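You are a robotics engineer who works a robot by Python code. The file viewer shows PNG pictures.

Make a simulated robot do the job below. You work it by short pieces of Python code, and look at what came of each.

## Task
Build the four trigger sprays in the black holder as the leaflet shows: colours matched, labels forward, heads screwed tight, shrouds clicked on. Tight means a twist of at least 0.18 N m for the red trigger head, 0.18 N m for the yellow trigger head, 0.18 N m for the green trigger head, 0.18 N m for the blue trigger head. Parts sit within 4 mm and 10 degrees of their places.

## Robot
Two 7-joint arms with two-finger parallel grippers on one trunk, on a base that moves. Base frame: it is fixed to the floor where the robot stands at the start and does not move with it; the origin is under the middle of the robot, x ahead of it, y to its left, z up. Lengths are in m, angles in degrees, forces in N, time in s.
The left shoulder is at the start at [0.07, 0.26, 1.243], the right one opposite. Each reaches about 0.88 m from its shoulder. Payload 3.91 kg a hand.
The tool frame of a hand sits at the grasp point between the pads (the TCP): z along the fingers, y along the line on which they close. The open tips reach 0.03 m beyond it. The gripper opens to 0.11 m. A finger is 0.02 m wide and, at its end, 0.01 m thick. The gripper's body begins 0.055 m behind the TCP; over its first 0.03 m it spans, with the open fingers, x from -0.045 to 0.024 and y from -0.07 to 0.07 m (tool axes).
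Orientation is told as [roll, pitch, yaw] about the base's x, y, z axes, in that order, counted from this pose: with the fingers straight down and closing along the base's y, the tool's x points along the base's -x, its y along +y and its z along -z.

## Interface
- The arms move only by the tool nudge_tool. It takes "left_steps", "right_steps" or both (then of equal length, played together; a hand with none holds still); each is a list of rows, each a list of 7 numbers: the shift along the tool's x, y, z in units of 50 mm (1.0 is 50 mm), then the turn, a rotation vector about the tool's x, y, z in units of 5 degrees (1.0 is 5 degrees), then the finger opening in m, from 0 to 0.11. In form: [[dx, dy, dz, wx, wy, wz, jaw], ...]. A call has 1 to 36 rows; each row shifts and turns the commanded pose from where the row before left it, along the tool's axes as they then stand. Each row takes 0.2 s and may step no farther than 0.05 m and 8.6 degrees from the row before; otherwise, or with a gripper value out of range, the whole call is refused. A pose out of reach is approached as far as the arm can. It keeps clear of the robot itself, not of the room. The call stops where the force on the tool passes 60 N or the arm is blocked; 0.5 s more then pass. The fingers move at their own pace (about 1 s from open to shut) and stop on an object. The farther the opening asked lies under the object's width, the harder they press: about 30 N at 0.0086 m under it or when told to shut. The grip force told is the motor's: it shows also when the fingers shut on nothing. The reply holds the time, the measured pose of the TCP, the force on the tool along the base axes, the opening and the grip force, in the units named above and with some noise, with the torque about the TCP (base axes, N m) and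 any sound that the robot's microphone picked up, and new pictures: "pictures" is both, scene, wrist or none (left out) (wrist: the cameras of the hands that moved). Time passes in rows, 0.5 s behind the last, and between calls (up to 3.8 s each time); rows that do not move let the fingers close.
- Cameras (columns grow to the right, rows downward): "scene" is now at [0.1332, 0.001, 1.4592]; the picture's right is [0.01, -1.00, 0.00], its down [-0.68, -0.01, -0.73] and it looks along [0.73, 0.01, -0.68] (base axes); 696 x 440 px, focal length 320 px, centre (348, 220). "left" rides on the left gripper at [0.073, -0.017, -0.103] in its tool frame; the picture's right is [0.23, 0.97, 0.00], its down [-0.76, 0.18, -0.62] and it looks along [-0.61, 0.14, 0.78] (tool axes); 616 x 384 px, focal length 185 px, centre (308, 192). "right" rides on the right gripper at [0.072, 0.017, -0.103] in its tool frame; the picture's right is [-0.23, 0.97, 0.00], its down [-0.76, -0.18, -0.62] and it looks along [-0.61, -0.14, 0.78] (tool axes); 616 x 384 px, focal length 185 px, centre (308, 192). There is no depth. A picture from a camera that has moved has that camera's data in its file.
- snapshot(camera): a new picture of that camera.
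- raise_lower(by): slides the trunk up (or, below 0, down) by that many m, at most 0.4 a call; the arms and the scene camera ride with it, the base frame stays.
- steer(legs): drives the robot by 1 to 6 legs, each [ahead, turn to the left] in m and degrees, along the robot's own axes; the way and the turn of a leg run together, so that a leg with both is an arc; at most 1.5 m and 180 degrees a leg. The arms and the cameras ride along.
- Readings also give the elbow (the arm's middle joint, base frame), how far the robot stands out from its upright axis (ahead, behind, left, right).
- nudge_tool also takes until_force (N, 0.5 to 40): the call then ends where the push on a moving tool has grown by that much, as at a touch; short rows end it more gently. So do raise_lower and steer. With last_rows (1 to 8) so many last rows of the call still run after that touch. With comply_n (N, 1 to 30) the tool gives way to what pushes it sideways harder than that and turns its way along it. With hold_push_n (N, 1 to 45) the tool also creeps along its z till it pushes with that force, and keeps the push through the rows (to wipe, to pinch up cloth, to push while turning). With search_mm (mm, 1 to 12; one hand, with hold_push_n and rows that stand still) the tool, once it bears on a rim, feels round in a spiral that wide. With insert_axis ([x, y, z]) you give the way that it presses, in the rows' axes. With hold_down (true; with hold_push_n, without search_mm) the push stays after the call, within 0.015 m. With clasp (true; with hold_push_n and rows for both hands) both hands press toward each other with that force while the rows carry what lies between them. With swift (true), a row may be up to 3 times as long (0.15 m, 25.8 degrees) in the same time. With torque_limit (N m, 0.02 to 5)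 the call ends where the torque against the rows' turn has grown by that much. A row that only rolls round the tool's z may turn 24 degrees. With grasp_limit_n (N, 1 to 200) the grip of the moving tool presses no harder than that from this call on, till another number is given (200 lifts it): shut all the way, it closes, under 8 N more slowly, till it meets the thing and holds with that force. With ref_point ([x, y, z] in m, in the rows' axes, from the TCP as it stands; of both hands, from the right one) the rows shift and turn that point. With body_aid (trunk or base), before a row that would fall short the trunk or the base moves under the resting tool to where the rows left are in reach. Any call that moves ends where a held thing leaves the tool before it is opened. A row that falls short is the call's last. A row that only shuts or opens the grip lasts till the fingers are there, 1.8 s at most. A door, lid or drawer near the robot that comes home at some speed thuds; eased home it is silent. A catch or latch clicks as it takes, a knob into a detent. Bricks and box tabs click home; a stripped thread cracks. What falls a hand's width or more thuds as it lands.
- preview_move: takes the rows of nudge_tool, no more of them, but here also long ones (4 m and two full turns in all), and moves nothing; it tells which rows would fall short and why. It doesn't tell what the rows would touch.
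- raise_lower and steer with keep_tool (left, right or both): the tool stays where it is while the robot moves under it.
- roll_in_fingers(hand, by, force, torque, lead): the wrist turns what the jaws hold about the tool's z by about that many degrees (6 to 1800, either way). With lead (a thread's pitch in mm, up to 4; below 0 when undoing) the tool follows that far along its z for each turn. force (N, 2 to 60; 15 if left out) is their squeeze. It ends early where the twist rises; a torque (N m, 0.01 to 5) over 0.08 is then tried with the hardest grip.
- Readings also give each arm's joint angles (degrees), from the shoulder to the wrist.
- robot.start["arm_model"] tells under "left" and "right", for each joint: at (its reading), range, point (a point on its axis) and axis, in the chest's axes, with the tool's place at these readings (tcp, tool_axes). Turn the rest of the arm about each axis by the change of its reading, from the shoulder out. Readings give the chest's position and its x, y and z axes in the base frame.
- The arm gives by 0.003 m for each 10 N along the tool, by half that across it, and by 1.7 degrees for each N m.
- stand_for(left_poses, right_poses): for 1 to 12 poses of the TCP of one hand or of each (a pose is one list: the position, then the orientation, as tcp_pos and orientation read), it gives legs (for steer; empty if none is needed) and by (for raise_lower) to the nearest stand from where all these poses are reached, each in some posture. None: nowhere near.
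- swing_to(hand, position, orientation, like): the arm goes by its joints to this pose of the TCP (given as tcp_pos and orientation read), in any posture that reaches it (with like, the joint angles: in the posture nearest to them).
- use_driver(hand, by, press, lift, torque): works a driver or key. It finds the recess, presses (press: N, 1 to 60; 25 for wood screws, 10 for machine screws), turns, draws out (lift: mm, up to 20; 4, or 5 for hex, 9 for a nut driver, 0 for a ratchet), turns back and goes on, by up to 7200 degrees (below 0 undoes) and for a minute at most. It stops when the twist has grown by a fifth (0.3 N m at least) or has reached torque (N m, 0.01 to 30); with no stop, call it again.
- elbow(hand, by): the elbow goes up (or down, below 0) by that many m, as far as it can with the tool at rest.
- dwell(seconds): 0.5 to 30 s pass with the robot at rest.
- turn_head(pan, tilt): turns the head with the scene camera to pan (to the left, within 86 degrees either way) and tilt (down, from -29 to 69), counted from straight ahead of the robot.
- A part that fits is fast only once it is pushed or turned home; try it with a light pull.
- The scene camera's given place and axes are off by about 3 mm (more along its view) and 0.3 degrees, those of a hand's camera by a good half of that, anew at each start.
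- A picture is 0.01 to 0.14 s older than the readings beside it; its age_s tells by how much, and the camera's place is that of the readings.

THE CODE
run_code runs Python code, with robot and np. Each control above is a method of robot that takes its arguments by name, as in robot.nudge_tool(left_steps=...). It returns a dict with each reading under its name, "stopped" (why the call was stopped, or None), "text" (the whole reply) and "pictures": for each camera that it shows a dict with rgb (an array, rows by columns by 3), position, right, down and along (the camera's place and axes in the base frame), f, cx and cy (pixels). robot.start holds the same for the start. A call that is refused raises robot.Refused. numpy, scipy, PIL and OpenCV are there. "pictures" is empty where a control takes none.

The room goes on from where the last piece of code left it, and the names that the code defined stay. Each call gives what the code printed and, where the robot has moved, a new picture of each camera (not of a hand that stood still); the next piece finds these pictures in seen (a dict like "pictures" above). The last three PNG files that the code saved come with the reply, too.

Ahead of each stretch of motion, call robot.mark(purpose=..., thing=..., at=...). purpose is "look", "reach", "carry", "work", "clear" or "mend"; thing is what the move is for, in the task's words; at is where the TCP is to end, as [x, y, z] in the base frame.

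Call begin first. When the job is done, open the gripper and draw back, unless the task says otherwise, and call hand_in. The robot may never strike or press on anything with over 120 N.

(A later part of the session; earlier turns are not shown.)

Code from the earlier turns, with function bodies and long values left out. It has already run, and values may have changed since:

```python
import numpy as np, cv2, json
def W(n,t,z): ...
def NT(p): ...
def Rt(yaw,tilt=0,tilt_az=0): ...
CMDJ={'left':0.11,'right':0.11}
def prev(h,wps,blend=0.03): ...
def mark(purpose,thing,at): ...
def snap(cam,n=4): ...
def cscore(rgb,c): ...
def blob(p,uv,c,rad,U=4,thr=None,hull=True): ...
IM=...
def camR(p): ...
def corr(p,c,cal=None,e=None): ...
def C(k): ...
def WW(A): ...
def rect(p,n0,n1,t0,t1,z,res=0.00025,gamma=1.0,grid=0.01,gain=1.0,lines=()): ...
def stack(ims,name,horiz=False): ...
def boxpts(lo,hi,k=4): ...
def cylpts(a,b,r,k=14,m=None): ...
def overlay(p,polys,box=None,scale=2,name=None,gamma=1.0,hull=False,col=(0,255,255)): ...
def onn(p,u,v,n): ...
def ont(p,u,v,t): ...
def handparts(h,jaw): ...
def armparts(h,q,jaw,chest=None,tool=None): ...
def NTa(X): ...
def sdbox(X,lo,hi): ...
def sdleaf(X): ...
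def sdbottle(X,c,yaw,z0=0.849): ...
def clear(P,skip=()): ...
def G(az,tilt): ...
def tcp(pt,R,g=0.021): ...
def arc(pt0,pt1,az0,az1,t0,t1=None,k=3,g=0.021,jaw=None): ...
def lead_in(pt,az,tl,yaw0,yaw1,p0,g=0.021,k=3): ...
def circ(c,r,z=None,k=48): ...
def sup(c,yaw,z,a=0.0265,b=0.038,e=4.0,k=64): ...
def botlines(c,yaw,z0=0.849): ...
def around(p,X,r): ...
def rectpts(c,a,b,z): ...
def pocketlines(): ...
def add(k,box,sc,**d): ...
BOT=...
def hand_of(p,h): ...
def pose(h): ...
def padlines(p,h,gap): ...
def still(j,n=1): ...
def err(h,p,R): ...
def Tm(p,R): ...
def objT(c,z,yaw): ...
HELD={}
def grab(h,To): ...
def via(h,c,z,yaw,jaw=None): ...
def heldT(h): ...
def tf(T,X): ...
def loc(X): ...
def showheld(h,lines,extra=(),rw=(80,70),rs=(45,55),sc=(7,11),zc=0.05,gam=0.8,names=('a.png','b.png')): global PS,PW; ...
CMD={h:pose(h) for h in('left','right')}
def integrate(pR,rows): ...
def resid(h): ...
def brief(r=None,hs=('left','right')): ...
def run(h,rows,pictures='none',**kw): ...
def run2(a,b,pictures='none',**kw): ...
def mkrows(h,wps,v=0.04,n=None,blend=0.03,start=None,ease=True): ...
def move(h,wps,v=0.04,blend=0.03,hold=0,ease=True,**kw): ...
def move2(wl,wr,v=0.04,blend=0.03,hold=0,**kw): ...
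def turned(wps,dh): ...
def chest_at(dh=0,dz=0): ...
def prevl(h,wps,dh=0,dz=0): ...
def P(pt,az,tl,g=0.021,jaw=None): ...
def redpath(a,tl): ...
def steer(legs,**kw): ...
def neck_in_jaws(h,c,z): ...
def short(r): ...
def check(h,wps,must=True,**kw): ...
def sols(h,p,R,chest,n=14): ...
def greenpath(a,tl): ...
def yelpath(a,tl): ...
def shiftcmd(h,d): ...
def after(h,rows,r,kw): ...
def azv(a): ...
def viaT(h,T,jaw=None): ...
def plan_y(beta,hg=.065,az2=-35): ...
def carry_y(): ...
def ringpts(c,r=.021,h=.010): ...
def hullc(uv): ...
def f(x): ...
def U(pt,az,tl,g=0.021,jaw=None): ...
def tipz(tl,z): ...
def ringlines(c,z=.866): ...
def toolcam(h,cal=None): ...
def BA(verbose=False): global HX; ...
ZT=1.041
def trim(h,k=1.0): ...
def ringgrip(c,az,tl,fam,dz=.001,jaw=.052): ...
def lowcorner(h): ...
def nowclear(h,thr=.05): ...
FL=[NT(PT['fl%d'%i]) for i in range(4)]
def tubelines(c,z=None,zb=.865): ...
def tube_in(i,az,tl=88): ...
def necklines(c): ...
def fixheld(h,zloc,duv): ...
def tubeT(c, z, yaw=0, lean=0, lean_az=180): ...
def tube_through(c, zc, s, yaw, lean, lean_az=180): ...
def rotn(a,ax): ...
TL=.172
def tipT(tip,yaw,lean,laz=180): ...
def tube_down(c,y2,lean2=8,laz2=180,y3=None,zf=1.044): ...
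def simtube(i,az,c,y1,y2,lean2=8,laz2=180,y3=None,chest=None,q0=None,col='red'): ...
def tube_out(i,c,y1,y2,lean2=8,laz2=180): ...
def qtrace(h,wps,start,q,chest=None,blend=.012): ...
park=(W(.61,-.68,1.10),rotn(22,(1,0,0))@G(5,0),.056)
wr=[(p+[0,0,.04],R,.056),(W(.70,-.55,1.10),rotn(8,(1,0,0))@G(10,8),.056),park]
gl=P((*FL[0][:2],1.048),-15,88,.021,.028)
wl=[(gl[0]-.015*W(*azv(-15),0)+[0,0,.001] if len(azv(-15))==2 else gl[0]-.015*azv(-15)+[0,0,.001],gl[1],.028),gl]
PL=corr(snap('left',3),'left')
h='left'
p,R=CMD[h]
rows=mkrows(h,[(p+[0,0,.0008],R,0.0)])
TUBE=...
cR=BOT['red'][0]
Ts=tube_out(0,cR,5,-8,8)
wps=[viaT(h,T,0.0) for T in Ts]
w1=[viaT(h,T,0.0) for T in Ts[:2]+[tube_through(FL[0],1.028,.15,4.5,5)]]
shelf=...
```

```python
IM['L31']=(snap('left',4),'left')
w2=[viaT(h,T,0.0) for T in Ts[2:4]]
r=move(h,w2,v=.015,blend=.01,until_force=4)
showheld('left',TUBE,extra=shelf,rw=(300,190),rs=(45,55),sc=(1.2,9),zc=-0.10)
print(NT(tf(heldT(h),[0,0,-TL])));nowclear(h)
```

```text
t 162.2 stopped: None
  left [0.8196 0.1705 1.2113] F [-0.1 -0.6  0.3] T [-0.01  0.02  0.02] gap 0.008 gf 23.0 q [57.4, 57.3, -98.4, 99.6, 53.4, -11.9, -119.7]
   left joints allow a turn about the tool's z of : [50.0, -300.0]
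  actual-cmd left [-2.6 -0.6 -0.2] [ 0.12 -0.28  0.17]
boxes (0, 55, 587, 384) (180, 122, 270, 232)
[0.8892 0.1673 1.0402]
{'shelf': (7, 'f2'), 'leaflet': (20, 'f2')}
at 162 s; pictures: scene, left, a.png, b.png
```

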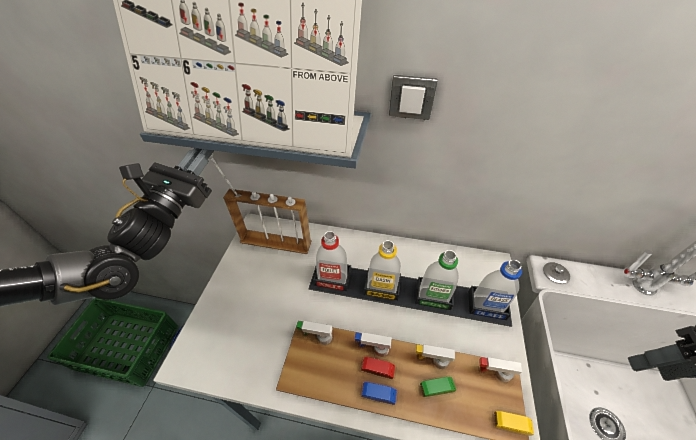

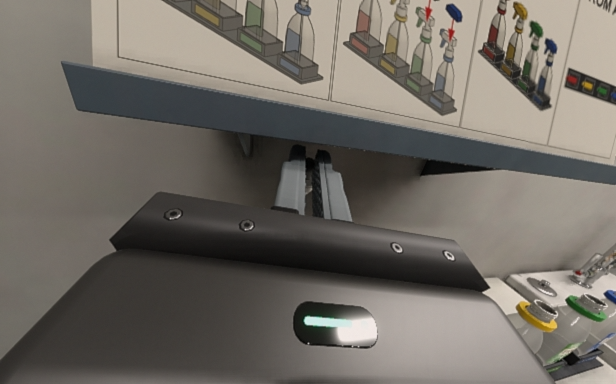

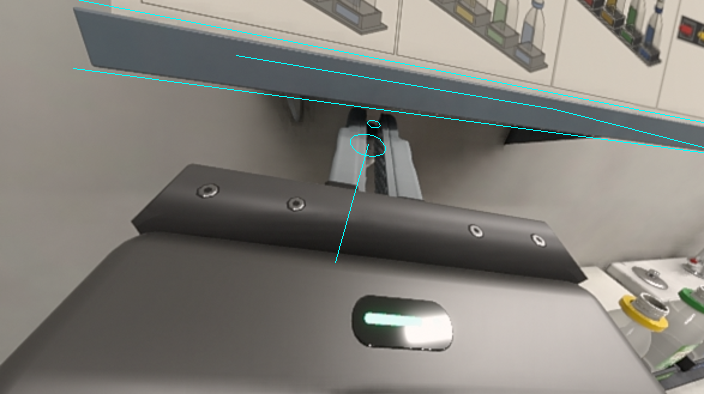

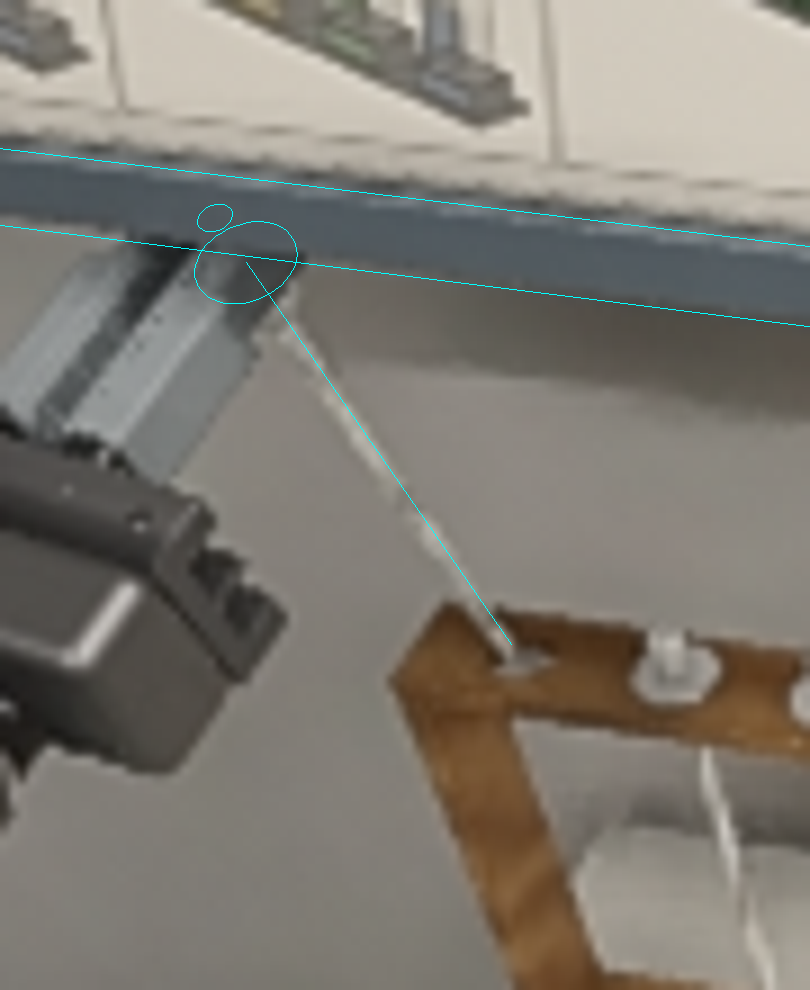

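```python
f0=FL[0]
Ts2=[tipT((.885,f0[1],1.0425),5,18),tipT((.86,f0[1],1.043),5,17)]+Ts[5:]
w3=[viaT(h,T,0.0) for T in Ts2]
check(h,w3,blend=.012)
r=move(h,w3,v=.035,blend=.012,hold=1)
showheld('left',TUBE,extra=necklines(cR),rw=(150,120),rs=(45,65),sc=(2.5,8),zc=-0.12)
print(NT(tf(heldT(h),[0,0,-TL])));nowclear(h)
```

```text
near: {'shelf': (6, 'f2', 0.15), 'leaflet': (20, 'f2', 0.07)} ikerr 0.0 q [  54.   37.  -98.  125.   56.  -35. -153.]
   every row is in reach
t 165.0 stopped: None
  left [ 0.7544 -0.0923  1.2296] F [ 1.  -0.1  0. ] T [0.02 0.   0.04] gap 0.008 gf 23.1 q [54.3, 36.4, -98.3, 125.4, 57.0, -35.4, -153.6]
   left joints allow a turn about the tool's z of : [20.0, -320.0]
  actual-cmd left [-0.  -2.6 -0.3] [ 0.15 -0.09  0.4 ]
boxes (134, 134, 434, 374) (283, 154, 373, 284)
[ 0.8006 -0.1026  1.0517]
{'shelf': (22, 'f2'), 'leaflet': (29, 'f2')}
at 165 s; pictures: scene, left, a.png, b.png
```

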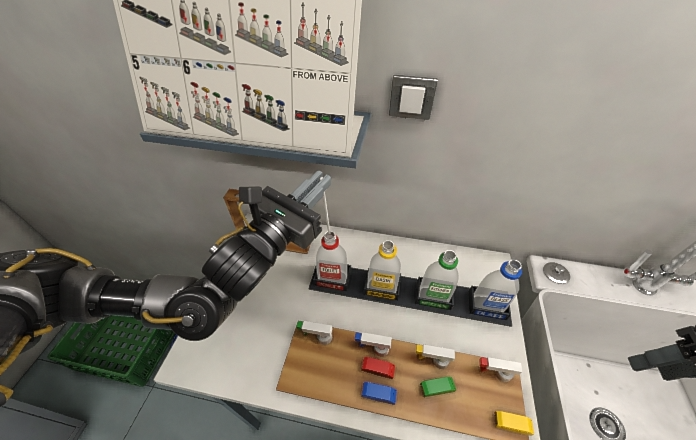

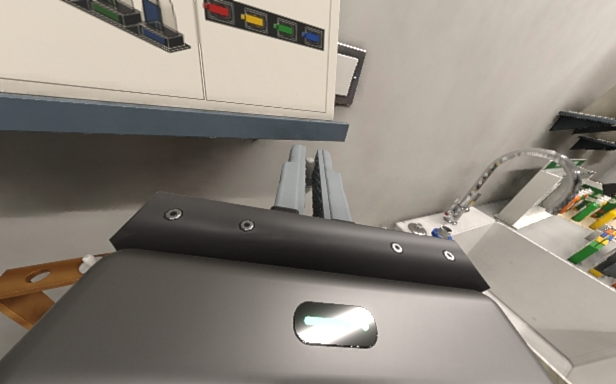

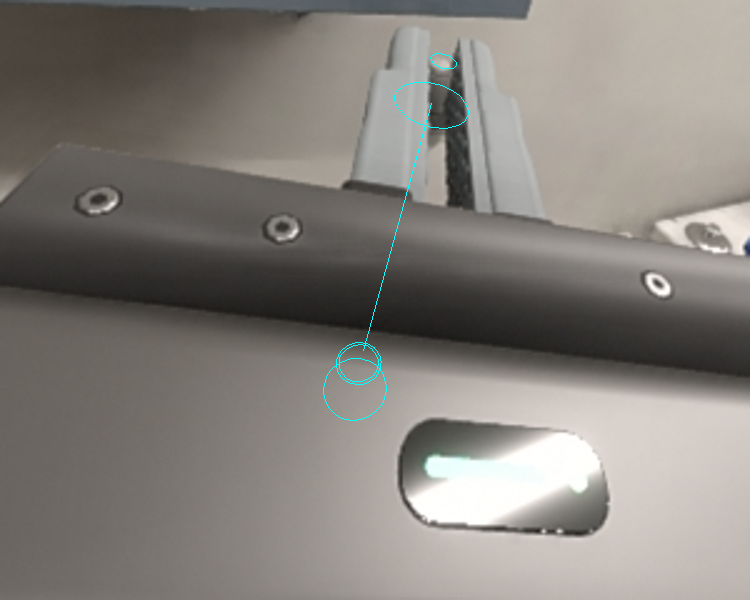

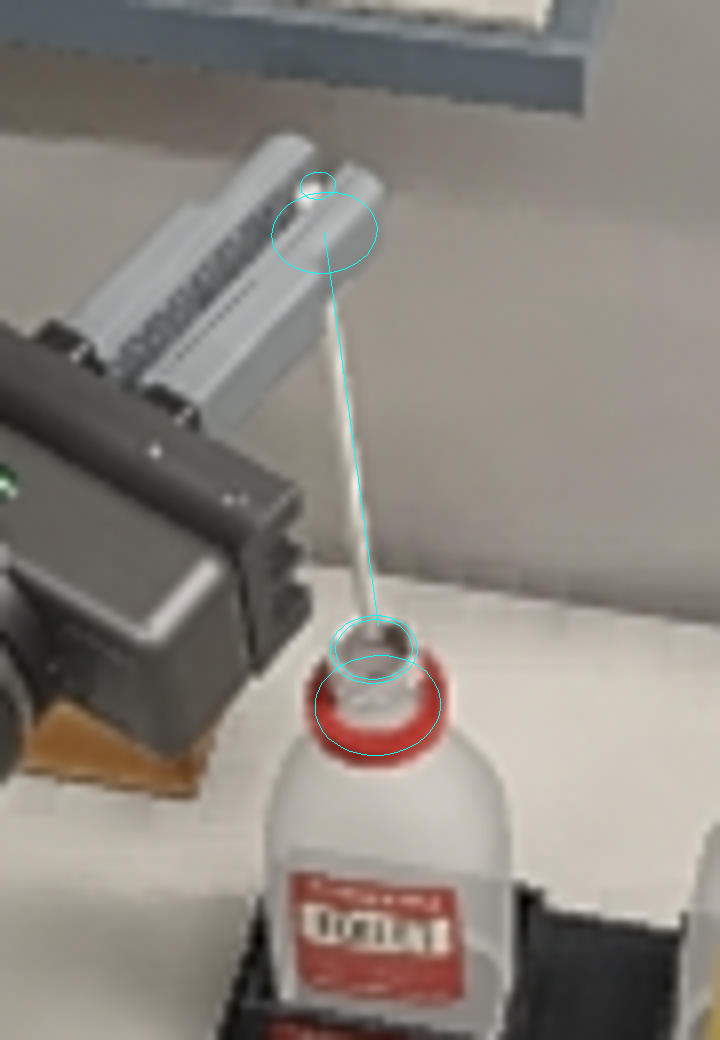

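```python
w4=[viaT(h,T,0.0) for T in tube_down(cR,-8,8,180,-8,1.049)]
check(h,w4,blend=.012)
r=move(h,w4,v=.025,blend=.012,hold=1)
showheld('left',TUBE,extra=necklines(cR),rw=(50,50),rs=(45,55),sc=(10,9),zc=-0.01)
print(NT(heldT(h)[:3,3]));nowclear(h)
```

```text
near: {'shelf': (23, 'f2', 0.0), 'leaflet': (31, 'f2', 0.0), 'bot_red': (10, 'f1', 0.99)} ikerr 0.0 q [  46.   32. -103.  100.   52.  -22. -135.]
   every row is in reach
t 167.2 stopped: None
  left [ 0.7802 -0.0909  1.0609] F [ 0.2 -0.3 -0.4] T [-0.02 -0.02 -0.01] gap 0.008 gf 22.9 q [46.0, 31.6, -102.9, 99.5, 52.1, -22.4, -135.8]
   left joints allow a turn about the tool's z of : [40.0, -350.0]
  actual-cmd left [ 0.5  0.3 -1. ] [ 0.31 -0.11  0.15]
boxes (254, 135, 354, 235) (284, 181, 374, 291)
[ 0.8009 -0.1004  1.048 ]
{'bot_red': (9, 'f1')}
at 167 s; pictures: scene, left, a.png, b.png
```

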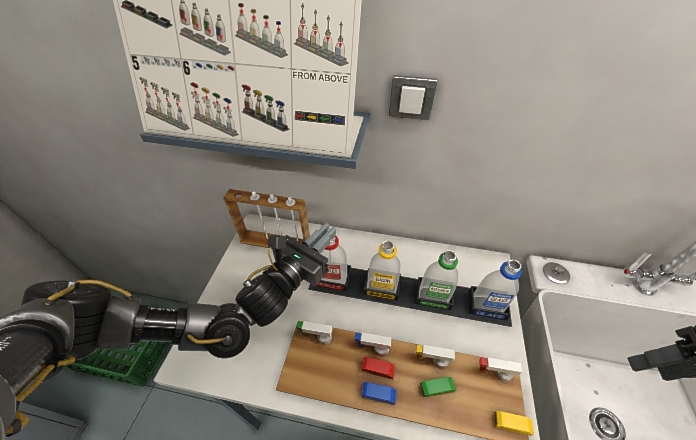

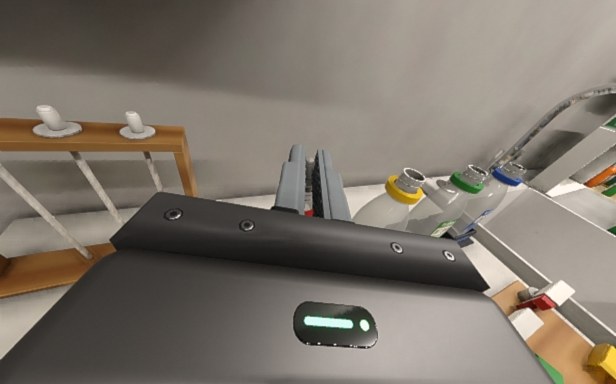

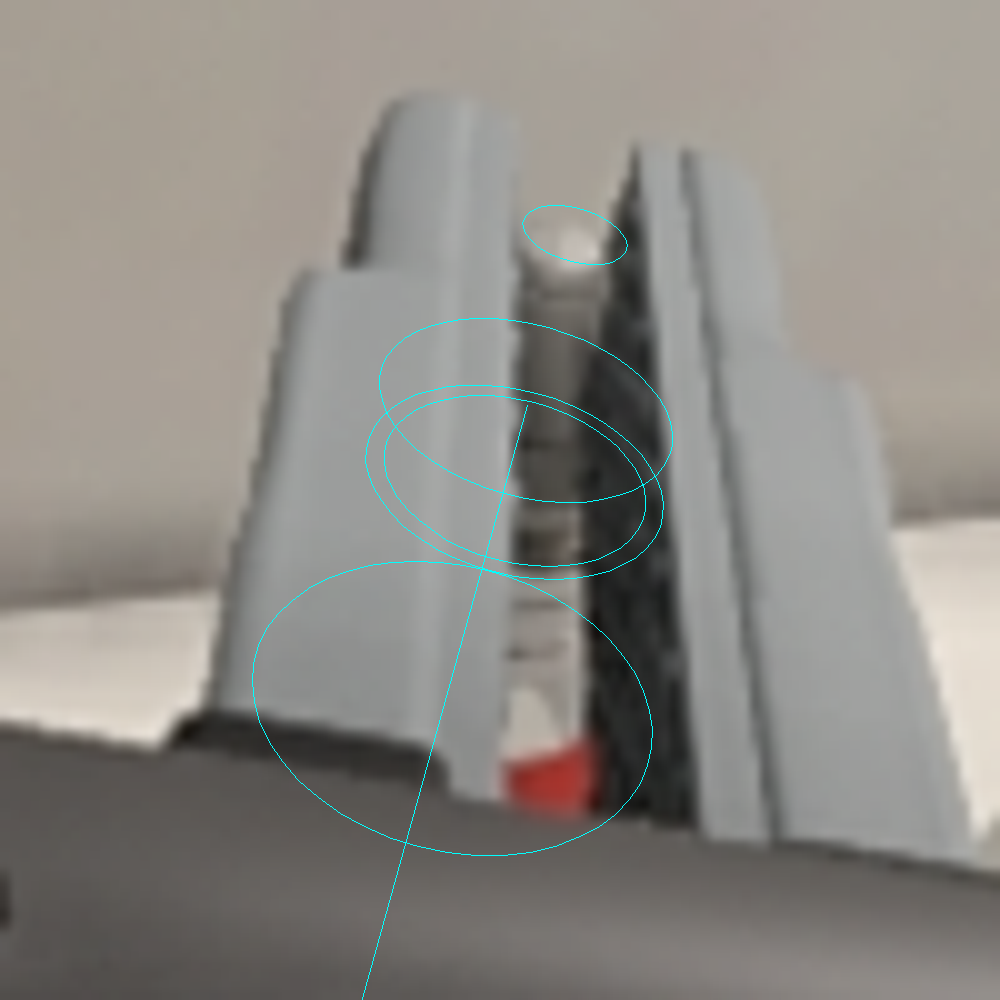

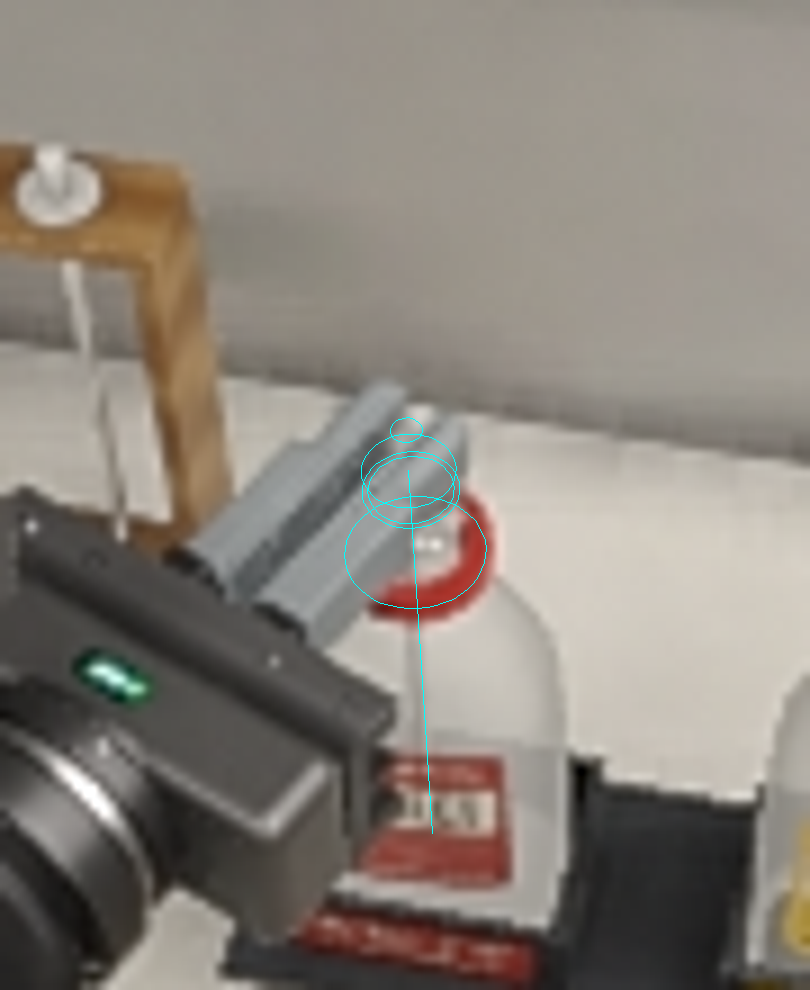

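```python
print(np.round(HELD[h],4))
HELD[h][1,3]=0
e=NT(heldT(h)[:3,3]);print(e)
p,R=CMD[h];d=cR-e[:2]
r=move(h,[(p+W(d[0]*.7,d[1]*.7,-.003),R,0.0),(p+W(d[0]*.7,d[1]*.7,-.010),R,0.0)],v=.002,blend=0,ease=False,until_force=2)
print(NT(heldT(h)[:3,3]))
showheld('left',TUBE,extra=necklines(cR),rw=(50,50),rs=(45,55),sc=(8,8),zc=-0.01)
```

```text
[[ 0.0316 -0.0138  0.9994 -0.0118]
 [-0.2538 -0.9673 -0.0054  0.0013]
 [ 0.9668 -0.2534 -0.034   0.0228]
 [ 0.      0.      0.      1.    ]]
[ 0.8013 -0.0993  1.048 ]
t 168.7 stopped: stopped in row 5 (left hand): the force on the tool changed by as much as was asked; the commanded pose now lies on the row's line, as far along as the tool got
  left [ 0.7803 -0.0912  1.0564] F [0.2 0.  1.1] T [ 0.   -0.05  0.01] gap 0.008 gf 23.1 q [45.5, 31.2, -102.8, 98.8, 52.2, -22.0, -135.8]
   left joints allow a turn about the tool's z of : [40.0, -350.0]
   stopped in row 5 (left hand) : the force on the tool changed by as much as was asked; the commanded pose now lies on the row's line, as far along as the tool got
  (on the line) actual-cmd left [ 1.1 -0.4  0. ] [ 0.33 -0.08  0.3 ]
[ 0.8012 -0.1009  1.0433]
boxes (252, 134, 352, 234) (285, 182, 375, 292)
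at 169 s; pictures: scene, left, a.png, b.png
```

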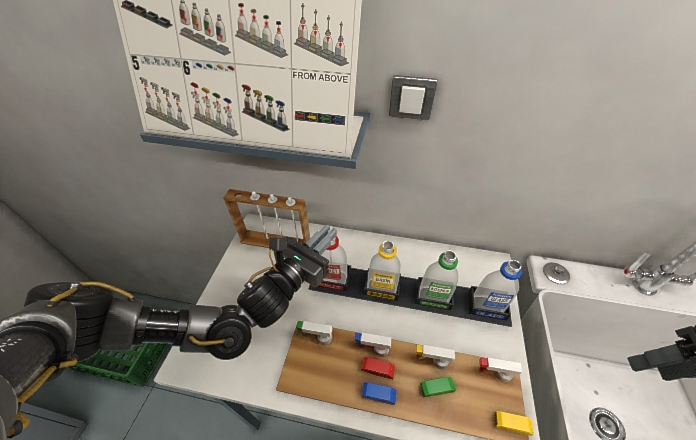

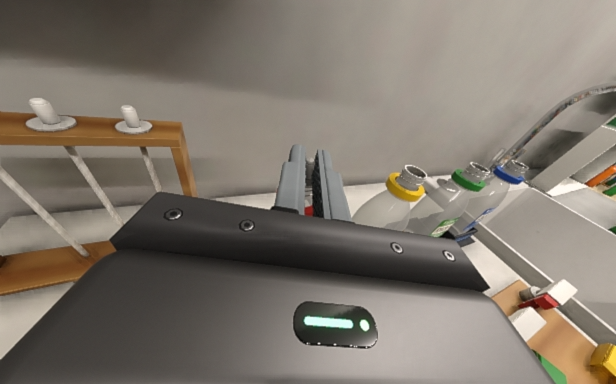

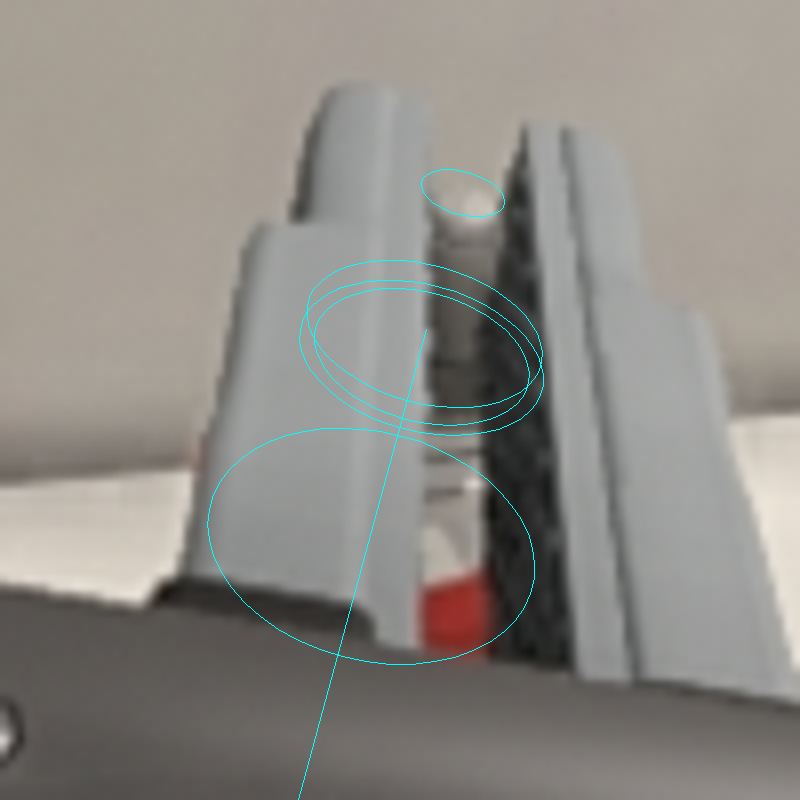

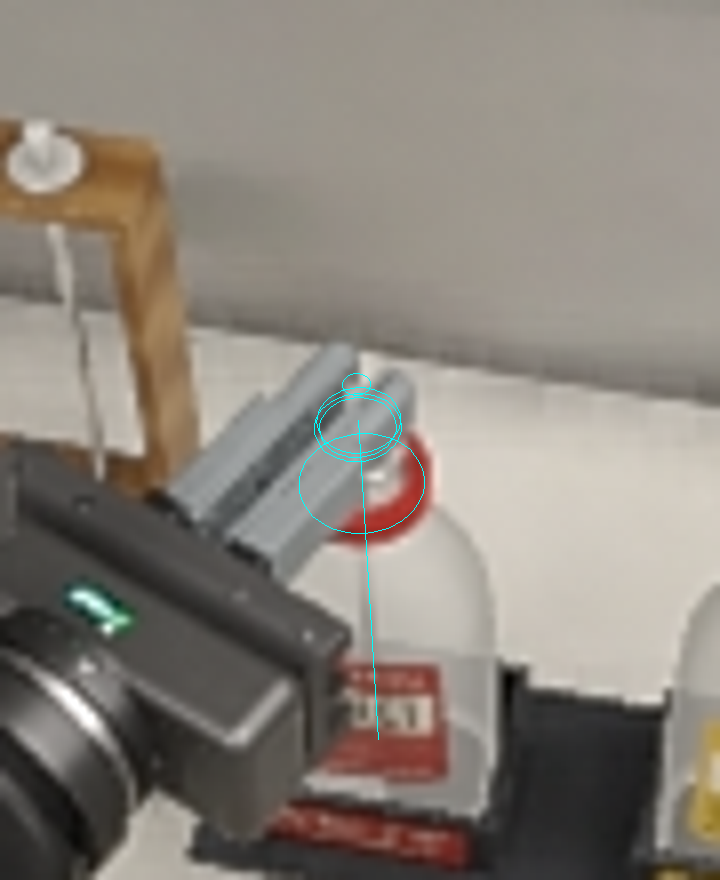

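```python
mark('clear','dip tube',CMD[h][0])
r=run(h,still(.028,1))
IM['L32']=(snap('left',4),'left');PL=C('L32')
overlay(PL,necklines(cR)+[circ(cR,.012,1.043),circ(cR,.004,1.059)],(255,130,365,225),9,'a.png',.8)
def tube_grip(i,az,z=1.0485): return P((*FL[i][:2],z),az,88,.021,.028)
def back(g,d,dz=0): return (g[0]-d*np.r_[g[1][:2,2],0]/np.linalg.norm(g[1][:2,2])+[0,0,dz],g[1],g[2] if len(g)>2 else None)
g1=tube_grip(1,-10);cur=(*CMD[h],.028)
wps=[back(cur,.03,.012),(W(.765,.0,1.075),G(-15,88),.028),back(g1,.05,.006),back(g1,.022,.002)]
check(h,wps,blend=.02)
```

```text
t 169.5 stopped: None
  left [ 0.7802 -0.0914  1.0563] F [ 0.9 -0.8  1.2] T [0.01 0.02 0.  ] gap 0.0277 gf 0.0 q [45.4, 31.2, -102.8, 98.7, 52.2, -22.0, -135.7]
   left_mean force : [-0.16, 0.27, 0.31]
   left joints allow a turn about the tool's z of : [40.0, -350.0]
  actual-cmd left [ 1.  -0.6 -0.1] [ 0.35 -0.06  0.3 ]
 near: {'rack': (4, 'f1', 1.0), 'bot_red': (4, 'f1', 0.0)} ikerr 0.0 q [  49.   44.  -99.   82.   46.  -13. -112.]
   every row is in reach
at 170 s; pictures: scene, left, a.png
```

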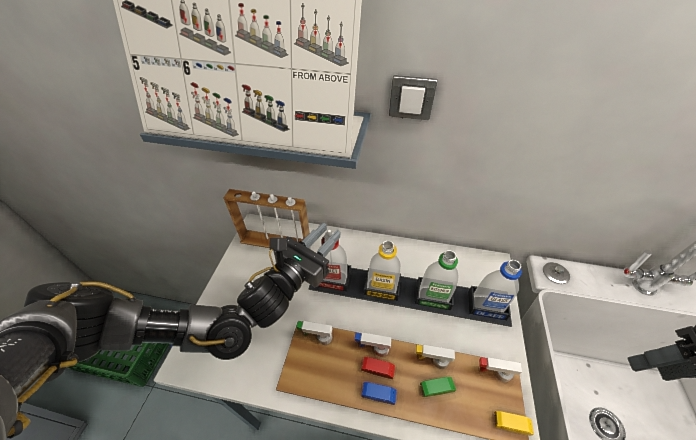

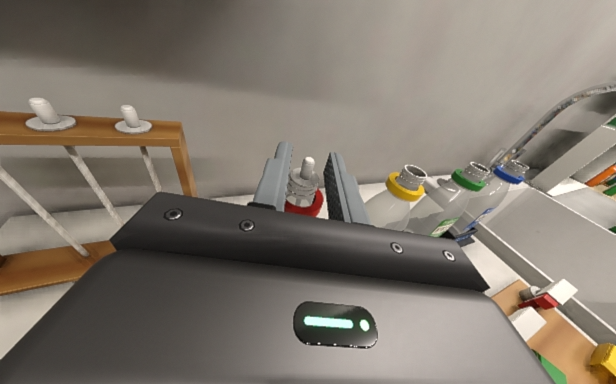

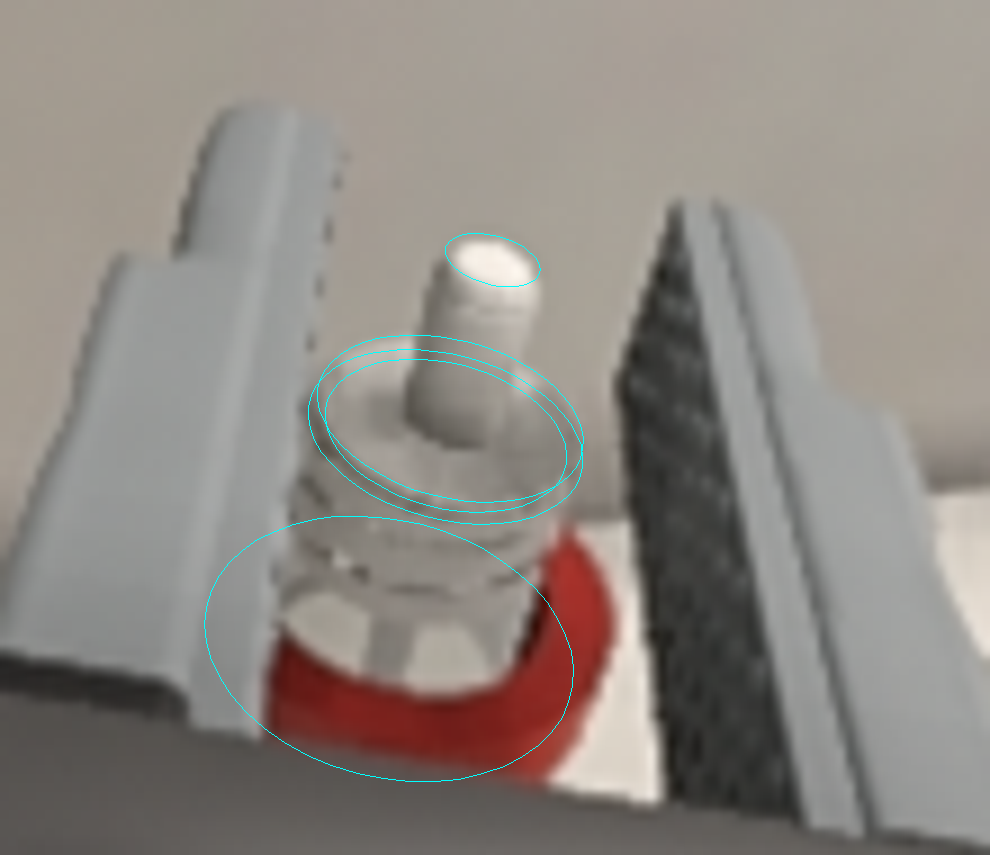

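```python
def goto_tube(i,az,mid):
    g=tube_grip(i,az);cur=(*CMD['left'],.028)
    wps=[back(cur,.03,.012)]+mid+[back(g,.05,.007),back(g,.015,.002),g]
    check('left',wps,blend=.02);mark('reach','dip tube',g[0])
    r=move('left',wps,v=.04,blend=.02,hold=1)
    PL=corr(snap('left',3),'left')
    overlay(PL,[circ(FL[i],.012,1.0355),circ(FL[i],.004,1.0515)]+padlines(PL,'left',.028),(255,125,365,215),7,'a.png',.8)
    print(np.round((NT(pose('left')[0])-NT(g[0]))*1000,1),lowcorner('left'))
goto_tube(1,-10,[(W(.765,.0,1.075),G(-15,88),.028)])
```

```text
near: {'rack': (2, 'f1', 1.0), 'bot_red': (4, 'f1', 0.0)} ikerr 0.0 q [  50.   41.  -98.   77.   44.  -12. -110.]
   every row is in reach
t 171.9 stopped: None
  left [0.8699 0.1243 1.0503] F [-0.6 -0.8  0.2] T [-0.01  0.01 -0.03] gap 0.0277 gf 0.0 q [49.6, 41.6, -96.7, 77.2, 43.3, -11.5, -111.1]
   left joints allow a turn about the tool's z of : [80.0, -360.0]
  actual-cmd left [-0.1  1.   0.9] [ 0.01 -0.16  0.1 ]
[-0.1  1.   0.9] (np.float64(1.0391467529431444), array([0.9002, 0.119 , 1.0492]))
at 172 s; pictures: scene, left, a.png
```

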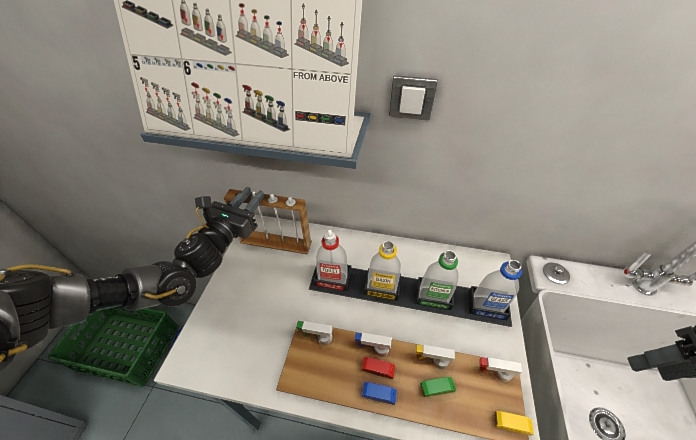

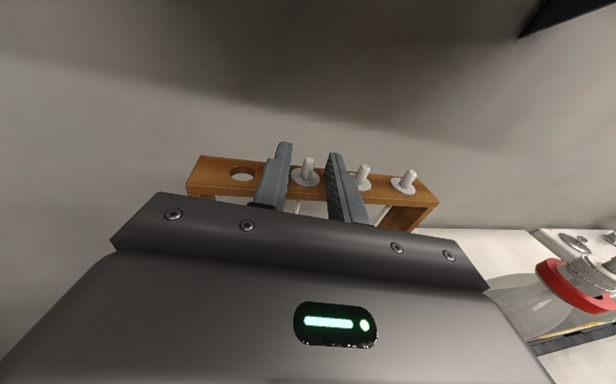

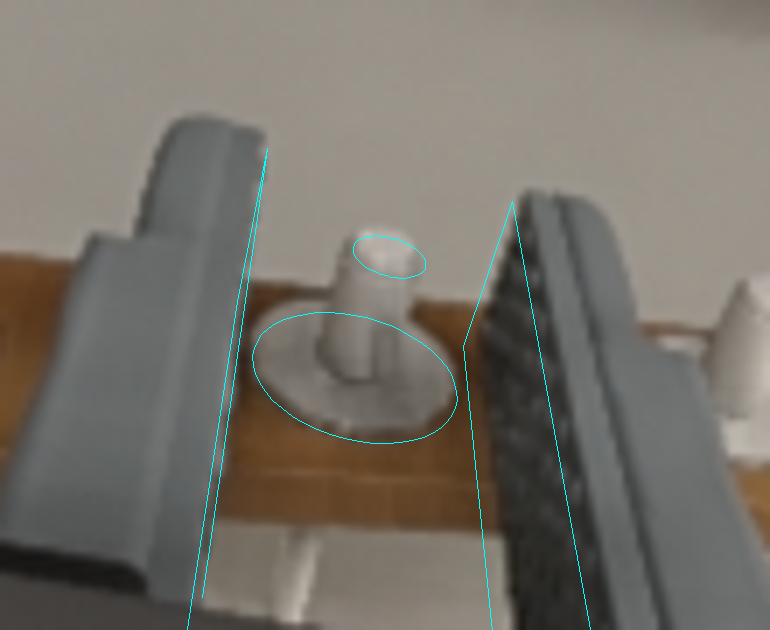

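```python
def tube_out(i,c,y1,y2,lean2=8,laz2=180):
    f=FL[i]
    return [tube_through(f,1.028,.02,0,0),tube_through(f,1.028,.10,y1*.6,3),tube_through(f,1.028,.165,y1,7),tipT((f[0]-.001,f[1],1.040),y1,16),tipT((f[0]-.007,f[1],1.0425),y1,18),
            tipT((.86,f[1],1.043),y1,17),tipT((.82,f[1]-.01,1.045),y1,13),tipT((.775,f[1]-.07,1.068),y1*.7+y2*.3,8),tipT((.775,c[1]+.09,1.075),y1*.2+y2*.8,lean2+1,laz2),tipT((c[0]-.004,c[1]+.02,1.066),y2,lean2,laz2),tipT((*c,1.052),y2,lean2,laz2)]
def take_tube(i,c,y1,y2,l2,Hp=(-.0125,0,.0222)):
    h='left';r=run(h,still(0.0,1),grasp_limit_n=18)
    assert .005<r['left_finger_gap']<.0095
    grab(h,tubeT(FL[i],1.0355));print(np.round(HELD[h][:3,3],4));HELD[h][:3,3]=Hp
    Ts=tube_out(i,c,y1,y2,l2);wps=[viaT(h,T,0.0) for T in Ts]
    check(h,wps,blend=.008)
    mark('carry','dip tube',viaT(h,tubeT(c,1.043,y2))[0])
    rows=mkrows(h,wps,.03,blend=.008)
    r=run(h,rows+still(0.0,1))
    showheld('left',TUBE,extra=necklines(c),rw=(50,50),rs=(45,65),sc=(5,8),zc=-0.12)
    print(NT(tf(heldT(h),[0,0,-TL])),c);nowclear(h)
cY=BOT['yellow'][0];cG=BOT['green'][0]
take_tube(1,cY,0,-18,4)
```

```text
t 173.3 stopped: None
  left [0.8693 0.1242 1.0504] F [-0.1 -0.4  0.5] T [-0.02 -0.03  0.03] gap 0.0078 gf 22.4 q [49.5, 41.6, -96.7, 77.4, 43.3, -11.6, -111.2]
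   left_mean force : [-0.03, -0.08, 0.1]
   left joints allow a turn about the tool's z of : [80.0, -360.0]
  actual-cmd left [-0.7  0.7  0.3] [ 0.07 -0.14  0.11]
[-0.0133  0.0006  0.0223]
 near: {'shelf': (5, 'f2', 0.39), 'rack': (2, 'f1', 0.0), 'leaflet': (19, 'f2', 0.39)} ikerr 0.0 q [  55.   18.  -95.  117.   51.  -45. -154.]
   every row is in reach
t 178.3 stopped: None
  left [ 0.7675 -0.2285  1.2371] F [ 0.6 -0.6  0.8] T [ 0.01 -0.01  0.01] gap 0.0078 gf 22.6 q [56.0, 17.7, -95.9, 117.1, 52.6, -45.8, -153.4]
   left joints allow a turn about the tool's z of : [20.0, -350.0]
  actual-cmd left [ 0.6 -1.9  1.9] [ 0.03 -0.27  0.14]
boxes (233, 205, 333, 305) (347, 161, 437, 291)
[ 0.8008 -0.2383  1.0541] [ 0.7993 -0.2366]
{}
at 178 s; pictures: scene, left, a.png, b.png
```

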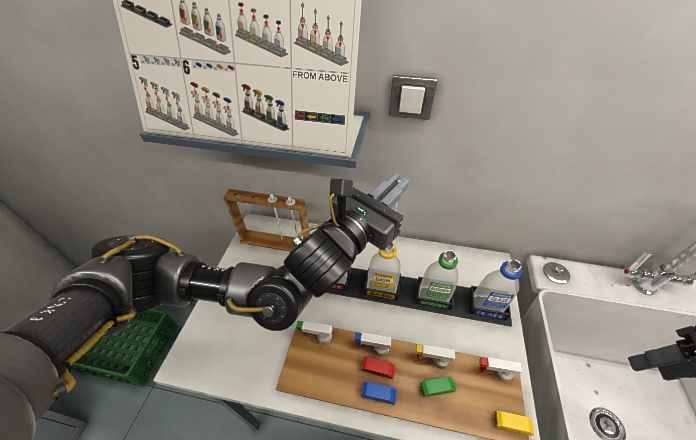

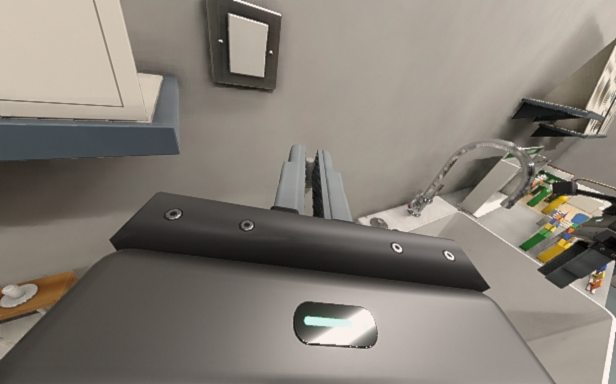

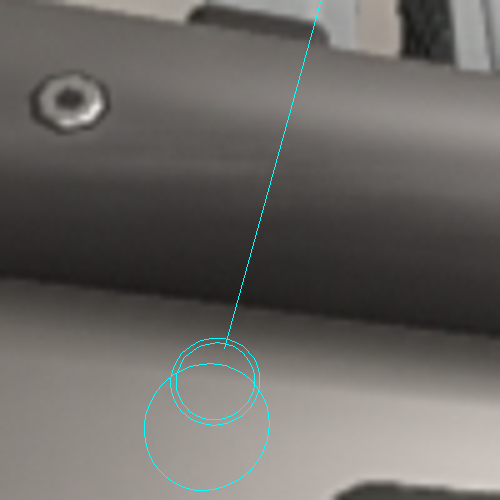

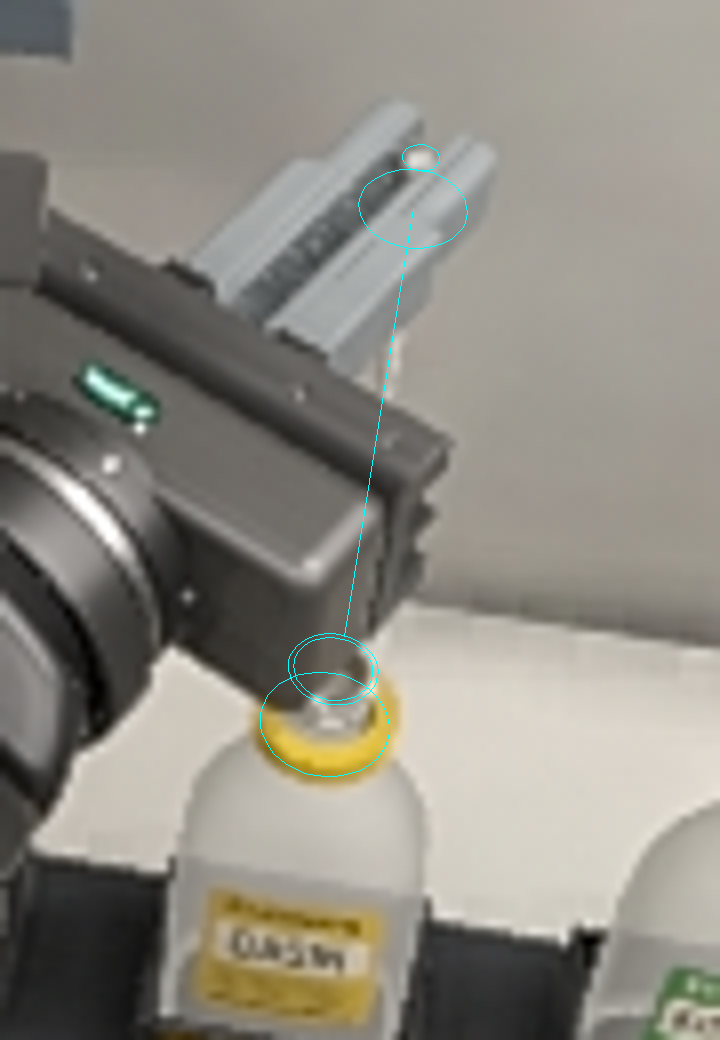

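```python
def feed_tube(c,y2,l2,y3=None,off=(0,0),laz=180):
    h='left';y3=y2 if y3 is None else y3
    r=move(h,[viaT(h,tube_through(np.array(c)+off,ZT,.158,y2,l2*.9,laz),0.0)],v=.008,ease=False,until_force=2)
    if r['stopped']: return
    Ts=tube_down(c,y2,l2,laz,y3,1.049)[1:];w=[viaT(h,T,0.0) for T in Ts]
    check(h,w,blend=.012)
    r=move(h,w,v=.025,blend=.012,hold=1)
    showheld('left',TUBE,extra=necklines(c),rw=(50,50),rs=(45,55),sc=(8,9),zc=-0.01)
    print(NT(heldT(h)[:3,3]),c);nowclear(h)
feed_tube(cY,-18,4,off=(-.0005,.002))
```

```text
t 179.7 stopped: None
  left [ 0.7684 -0.2255  1.211 ] F [0.9 0.  0.1] T [0.02 0.   0.  ] gap 0.0078 gf 22.0 q [53.8, 18.1, -96.8, 114.6, 52.4, -42.5, -152.3]
   left joints allow a turn about the tool's z of : [20.0, -350.0]
  actual-cmd left [-1.2 -2.1  1. ] [-0.08 -0.1   0.12]
 near: {'bot_red': (21, 'body', 0.99), 'bot_yellow': (11, 'f1', 0.99)} ikerr 0.0 q [  45.   16. -102.   93.   50.  -26. -140.]
   every row is in reach
t 181.8 stopped: None
  left [ 0.7802 -0.2268  1.0621] F [-0.4  0.7 -0.2] T [-0.04 -0.02 -0.01] gap 0.0078 gf 22.9 q [44.9, 15.4, -102.2, 92.3, 50.5, -26.2, -139.8]
   left joints allow a turn about the tool's z of : [50.0, -340.0]
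  actual-cmd left [ 0.3 -2.6  0.7] [ 0.1  -0.35  0.21]
boxes (252, 135, 352, 235) (344, 190, 434, 300)
[ 0.7997 -0.2391  1.0498] [ 0.7993 -0.2366]
{'bot_red': (22, 'body'), 'bot_yellow': (12, 'f1')}
at 182 s; pictures: scene, left, a.png, b.png
```

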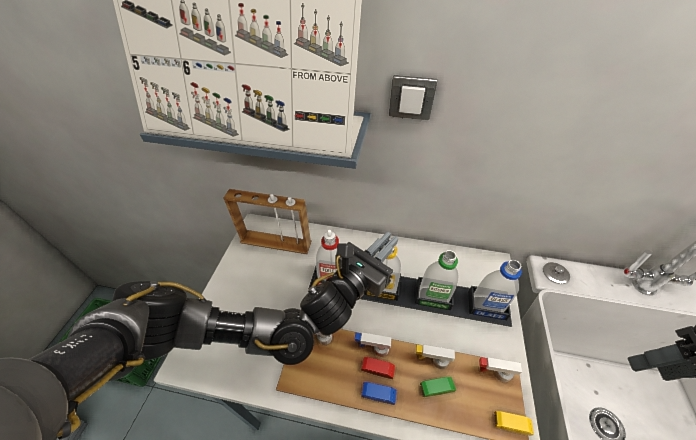

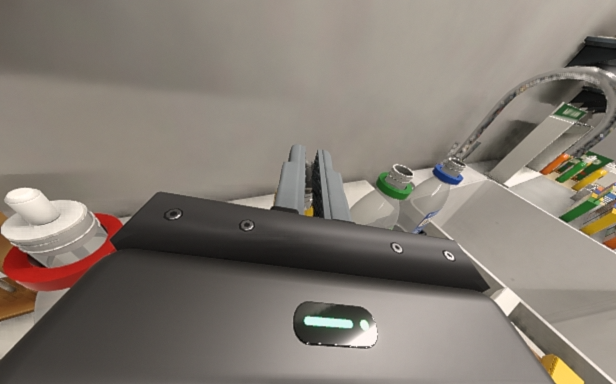

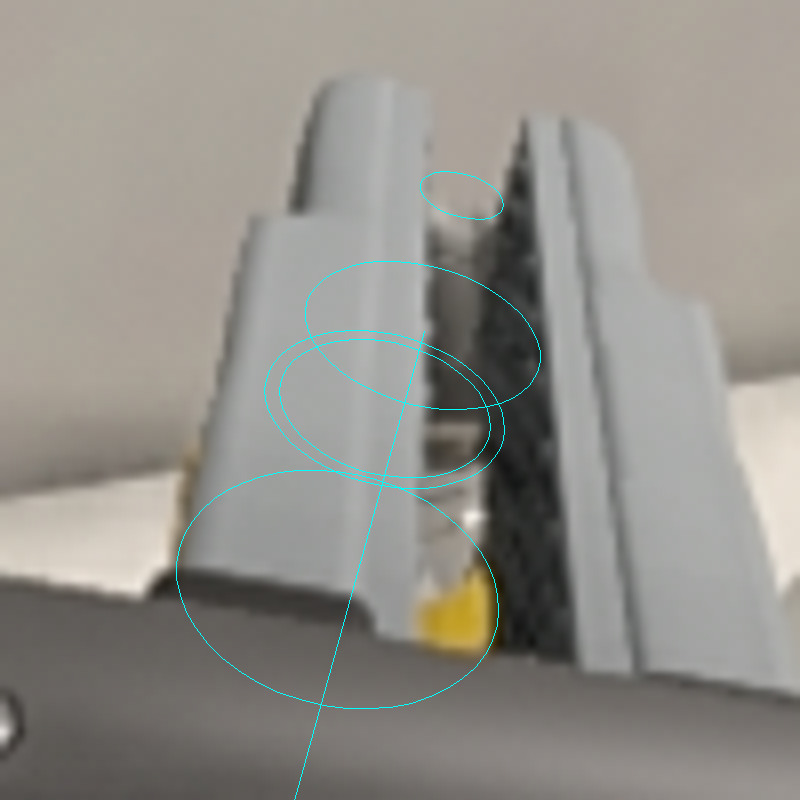

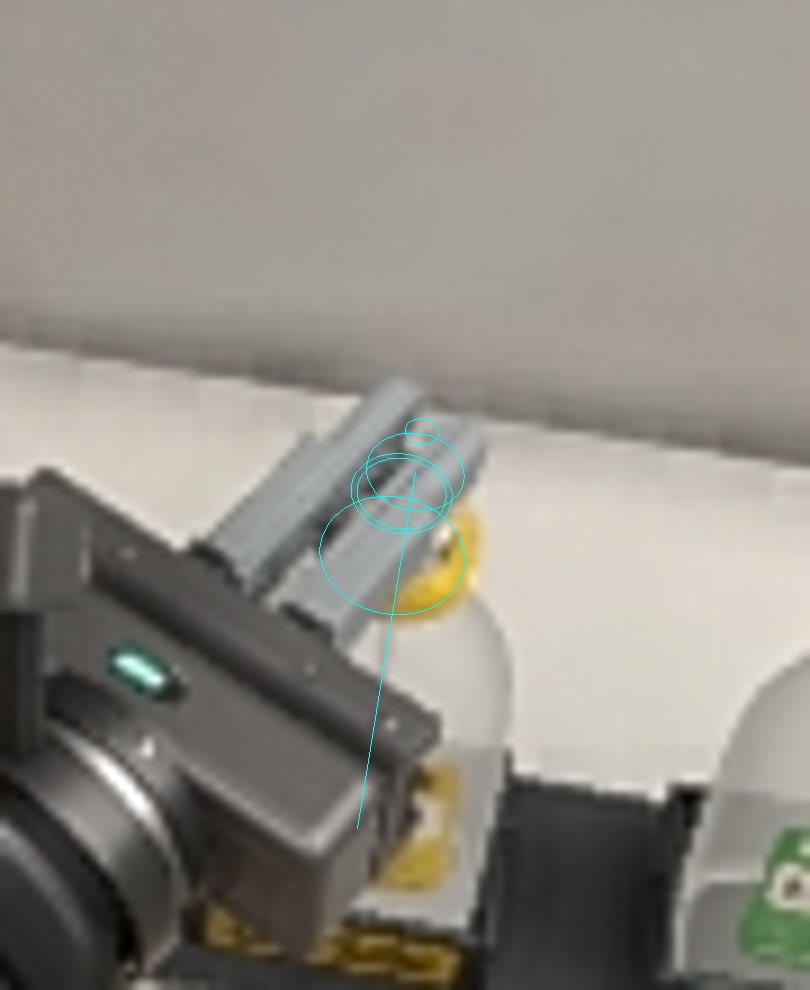

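```python
IM['L33']=(snap('left',4),'left')
def seat_tube(c,k=.7):
    h='left';e=np.mean([NT(heldT(h)[:3,3]) for _ in range(3)],0);p,R=CMD[h];d=(np.array(c)-e[:2])*k
    dz=e[2]-1.0433
    r=move(h,[(p+W(d[0],d[1],-(dz-.004)),R,0.0),(p+W(d[0],d[1],-dz-.004),R,0.0)],v=.0015,blend=0,ease=False,until_force=2)
    e=NT(heldT(h)[:3,3]);print(e,c)
    if r['stopped'] and abs(e[2]-1.0433)<.002 and np.linalg.norm(e[:2]-c)<.002:
        mark('clear','dip tube',CMD[h][0]);r=run(h,still(.028,1))
    PL=corr(snap('left',4),'left')
    overlay(PL,necklines(c)+[circ(c,.004,1.059)],(255,130,365,225),9,'a.png',.8)
    overlay(PL,[],(255,130,365,225),9,'b.png',.8)
seat_tube(cY)
```

```text
t 183.5 stopped: stopped in row 6 (left hand): the force on the tool changed by as much as was asked; the commanded pose now lies on the row's line, as far along as the tool got
  left [ 0.7799 -0.2244  1.0587] F [ 0.4 -0.2  0.6] T [-0.04 -0.04 -0.01] gap 0.0078 gf 22.3 q [44.6, 15.6, -102.2, 92.0, 50.6, -25.6, -139.7]
   left joints allow a turn about the tool's z of : [50.0, -340.0]
   stopped in row 6 (left hand) : the force on the tool changed by as much as was asked; the commanded pose now lies on the row's line, as far along as the tool got
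  (on the line) actual-cmd left [-0.9 -1.2  0. ] [ 0.07 -0.31  0.19]
[ 0.7982 -0.2359  1.0452] [ 0.7993 -0.2366]
t 184.1 stopped: None
  left [ 0.7802 -0.2244  1.0584] F [-0.3 -0.1 -0.7] T [ 0.01 -0.01 -0.01] gap 0.0282 gf 0.1 q [44.6, 15.7, -102.2, 92.1, 50.6, -25.6, -139.6]
   left_mean force : [-0.25, 0.05, 0.1]
   left joints allow a turn about the tool's z of : [50.0, -340.0]
  actual-cmd left [-0.9 -0.9  0.6] [ 0.08 -0.35  0.26]
at 184 s; pictures: scene, left, a.png, b.png
```

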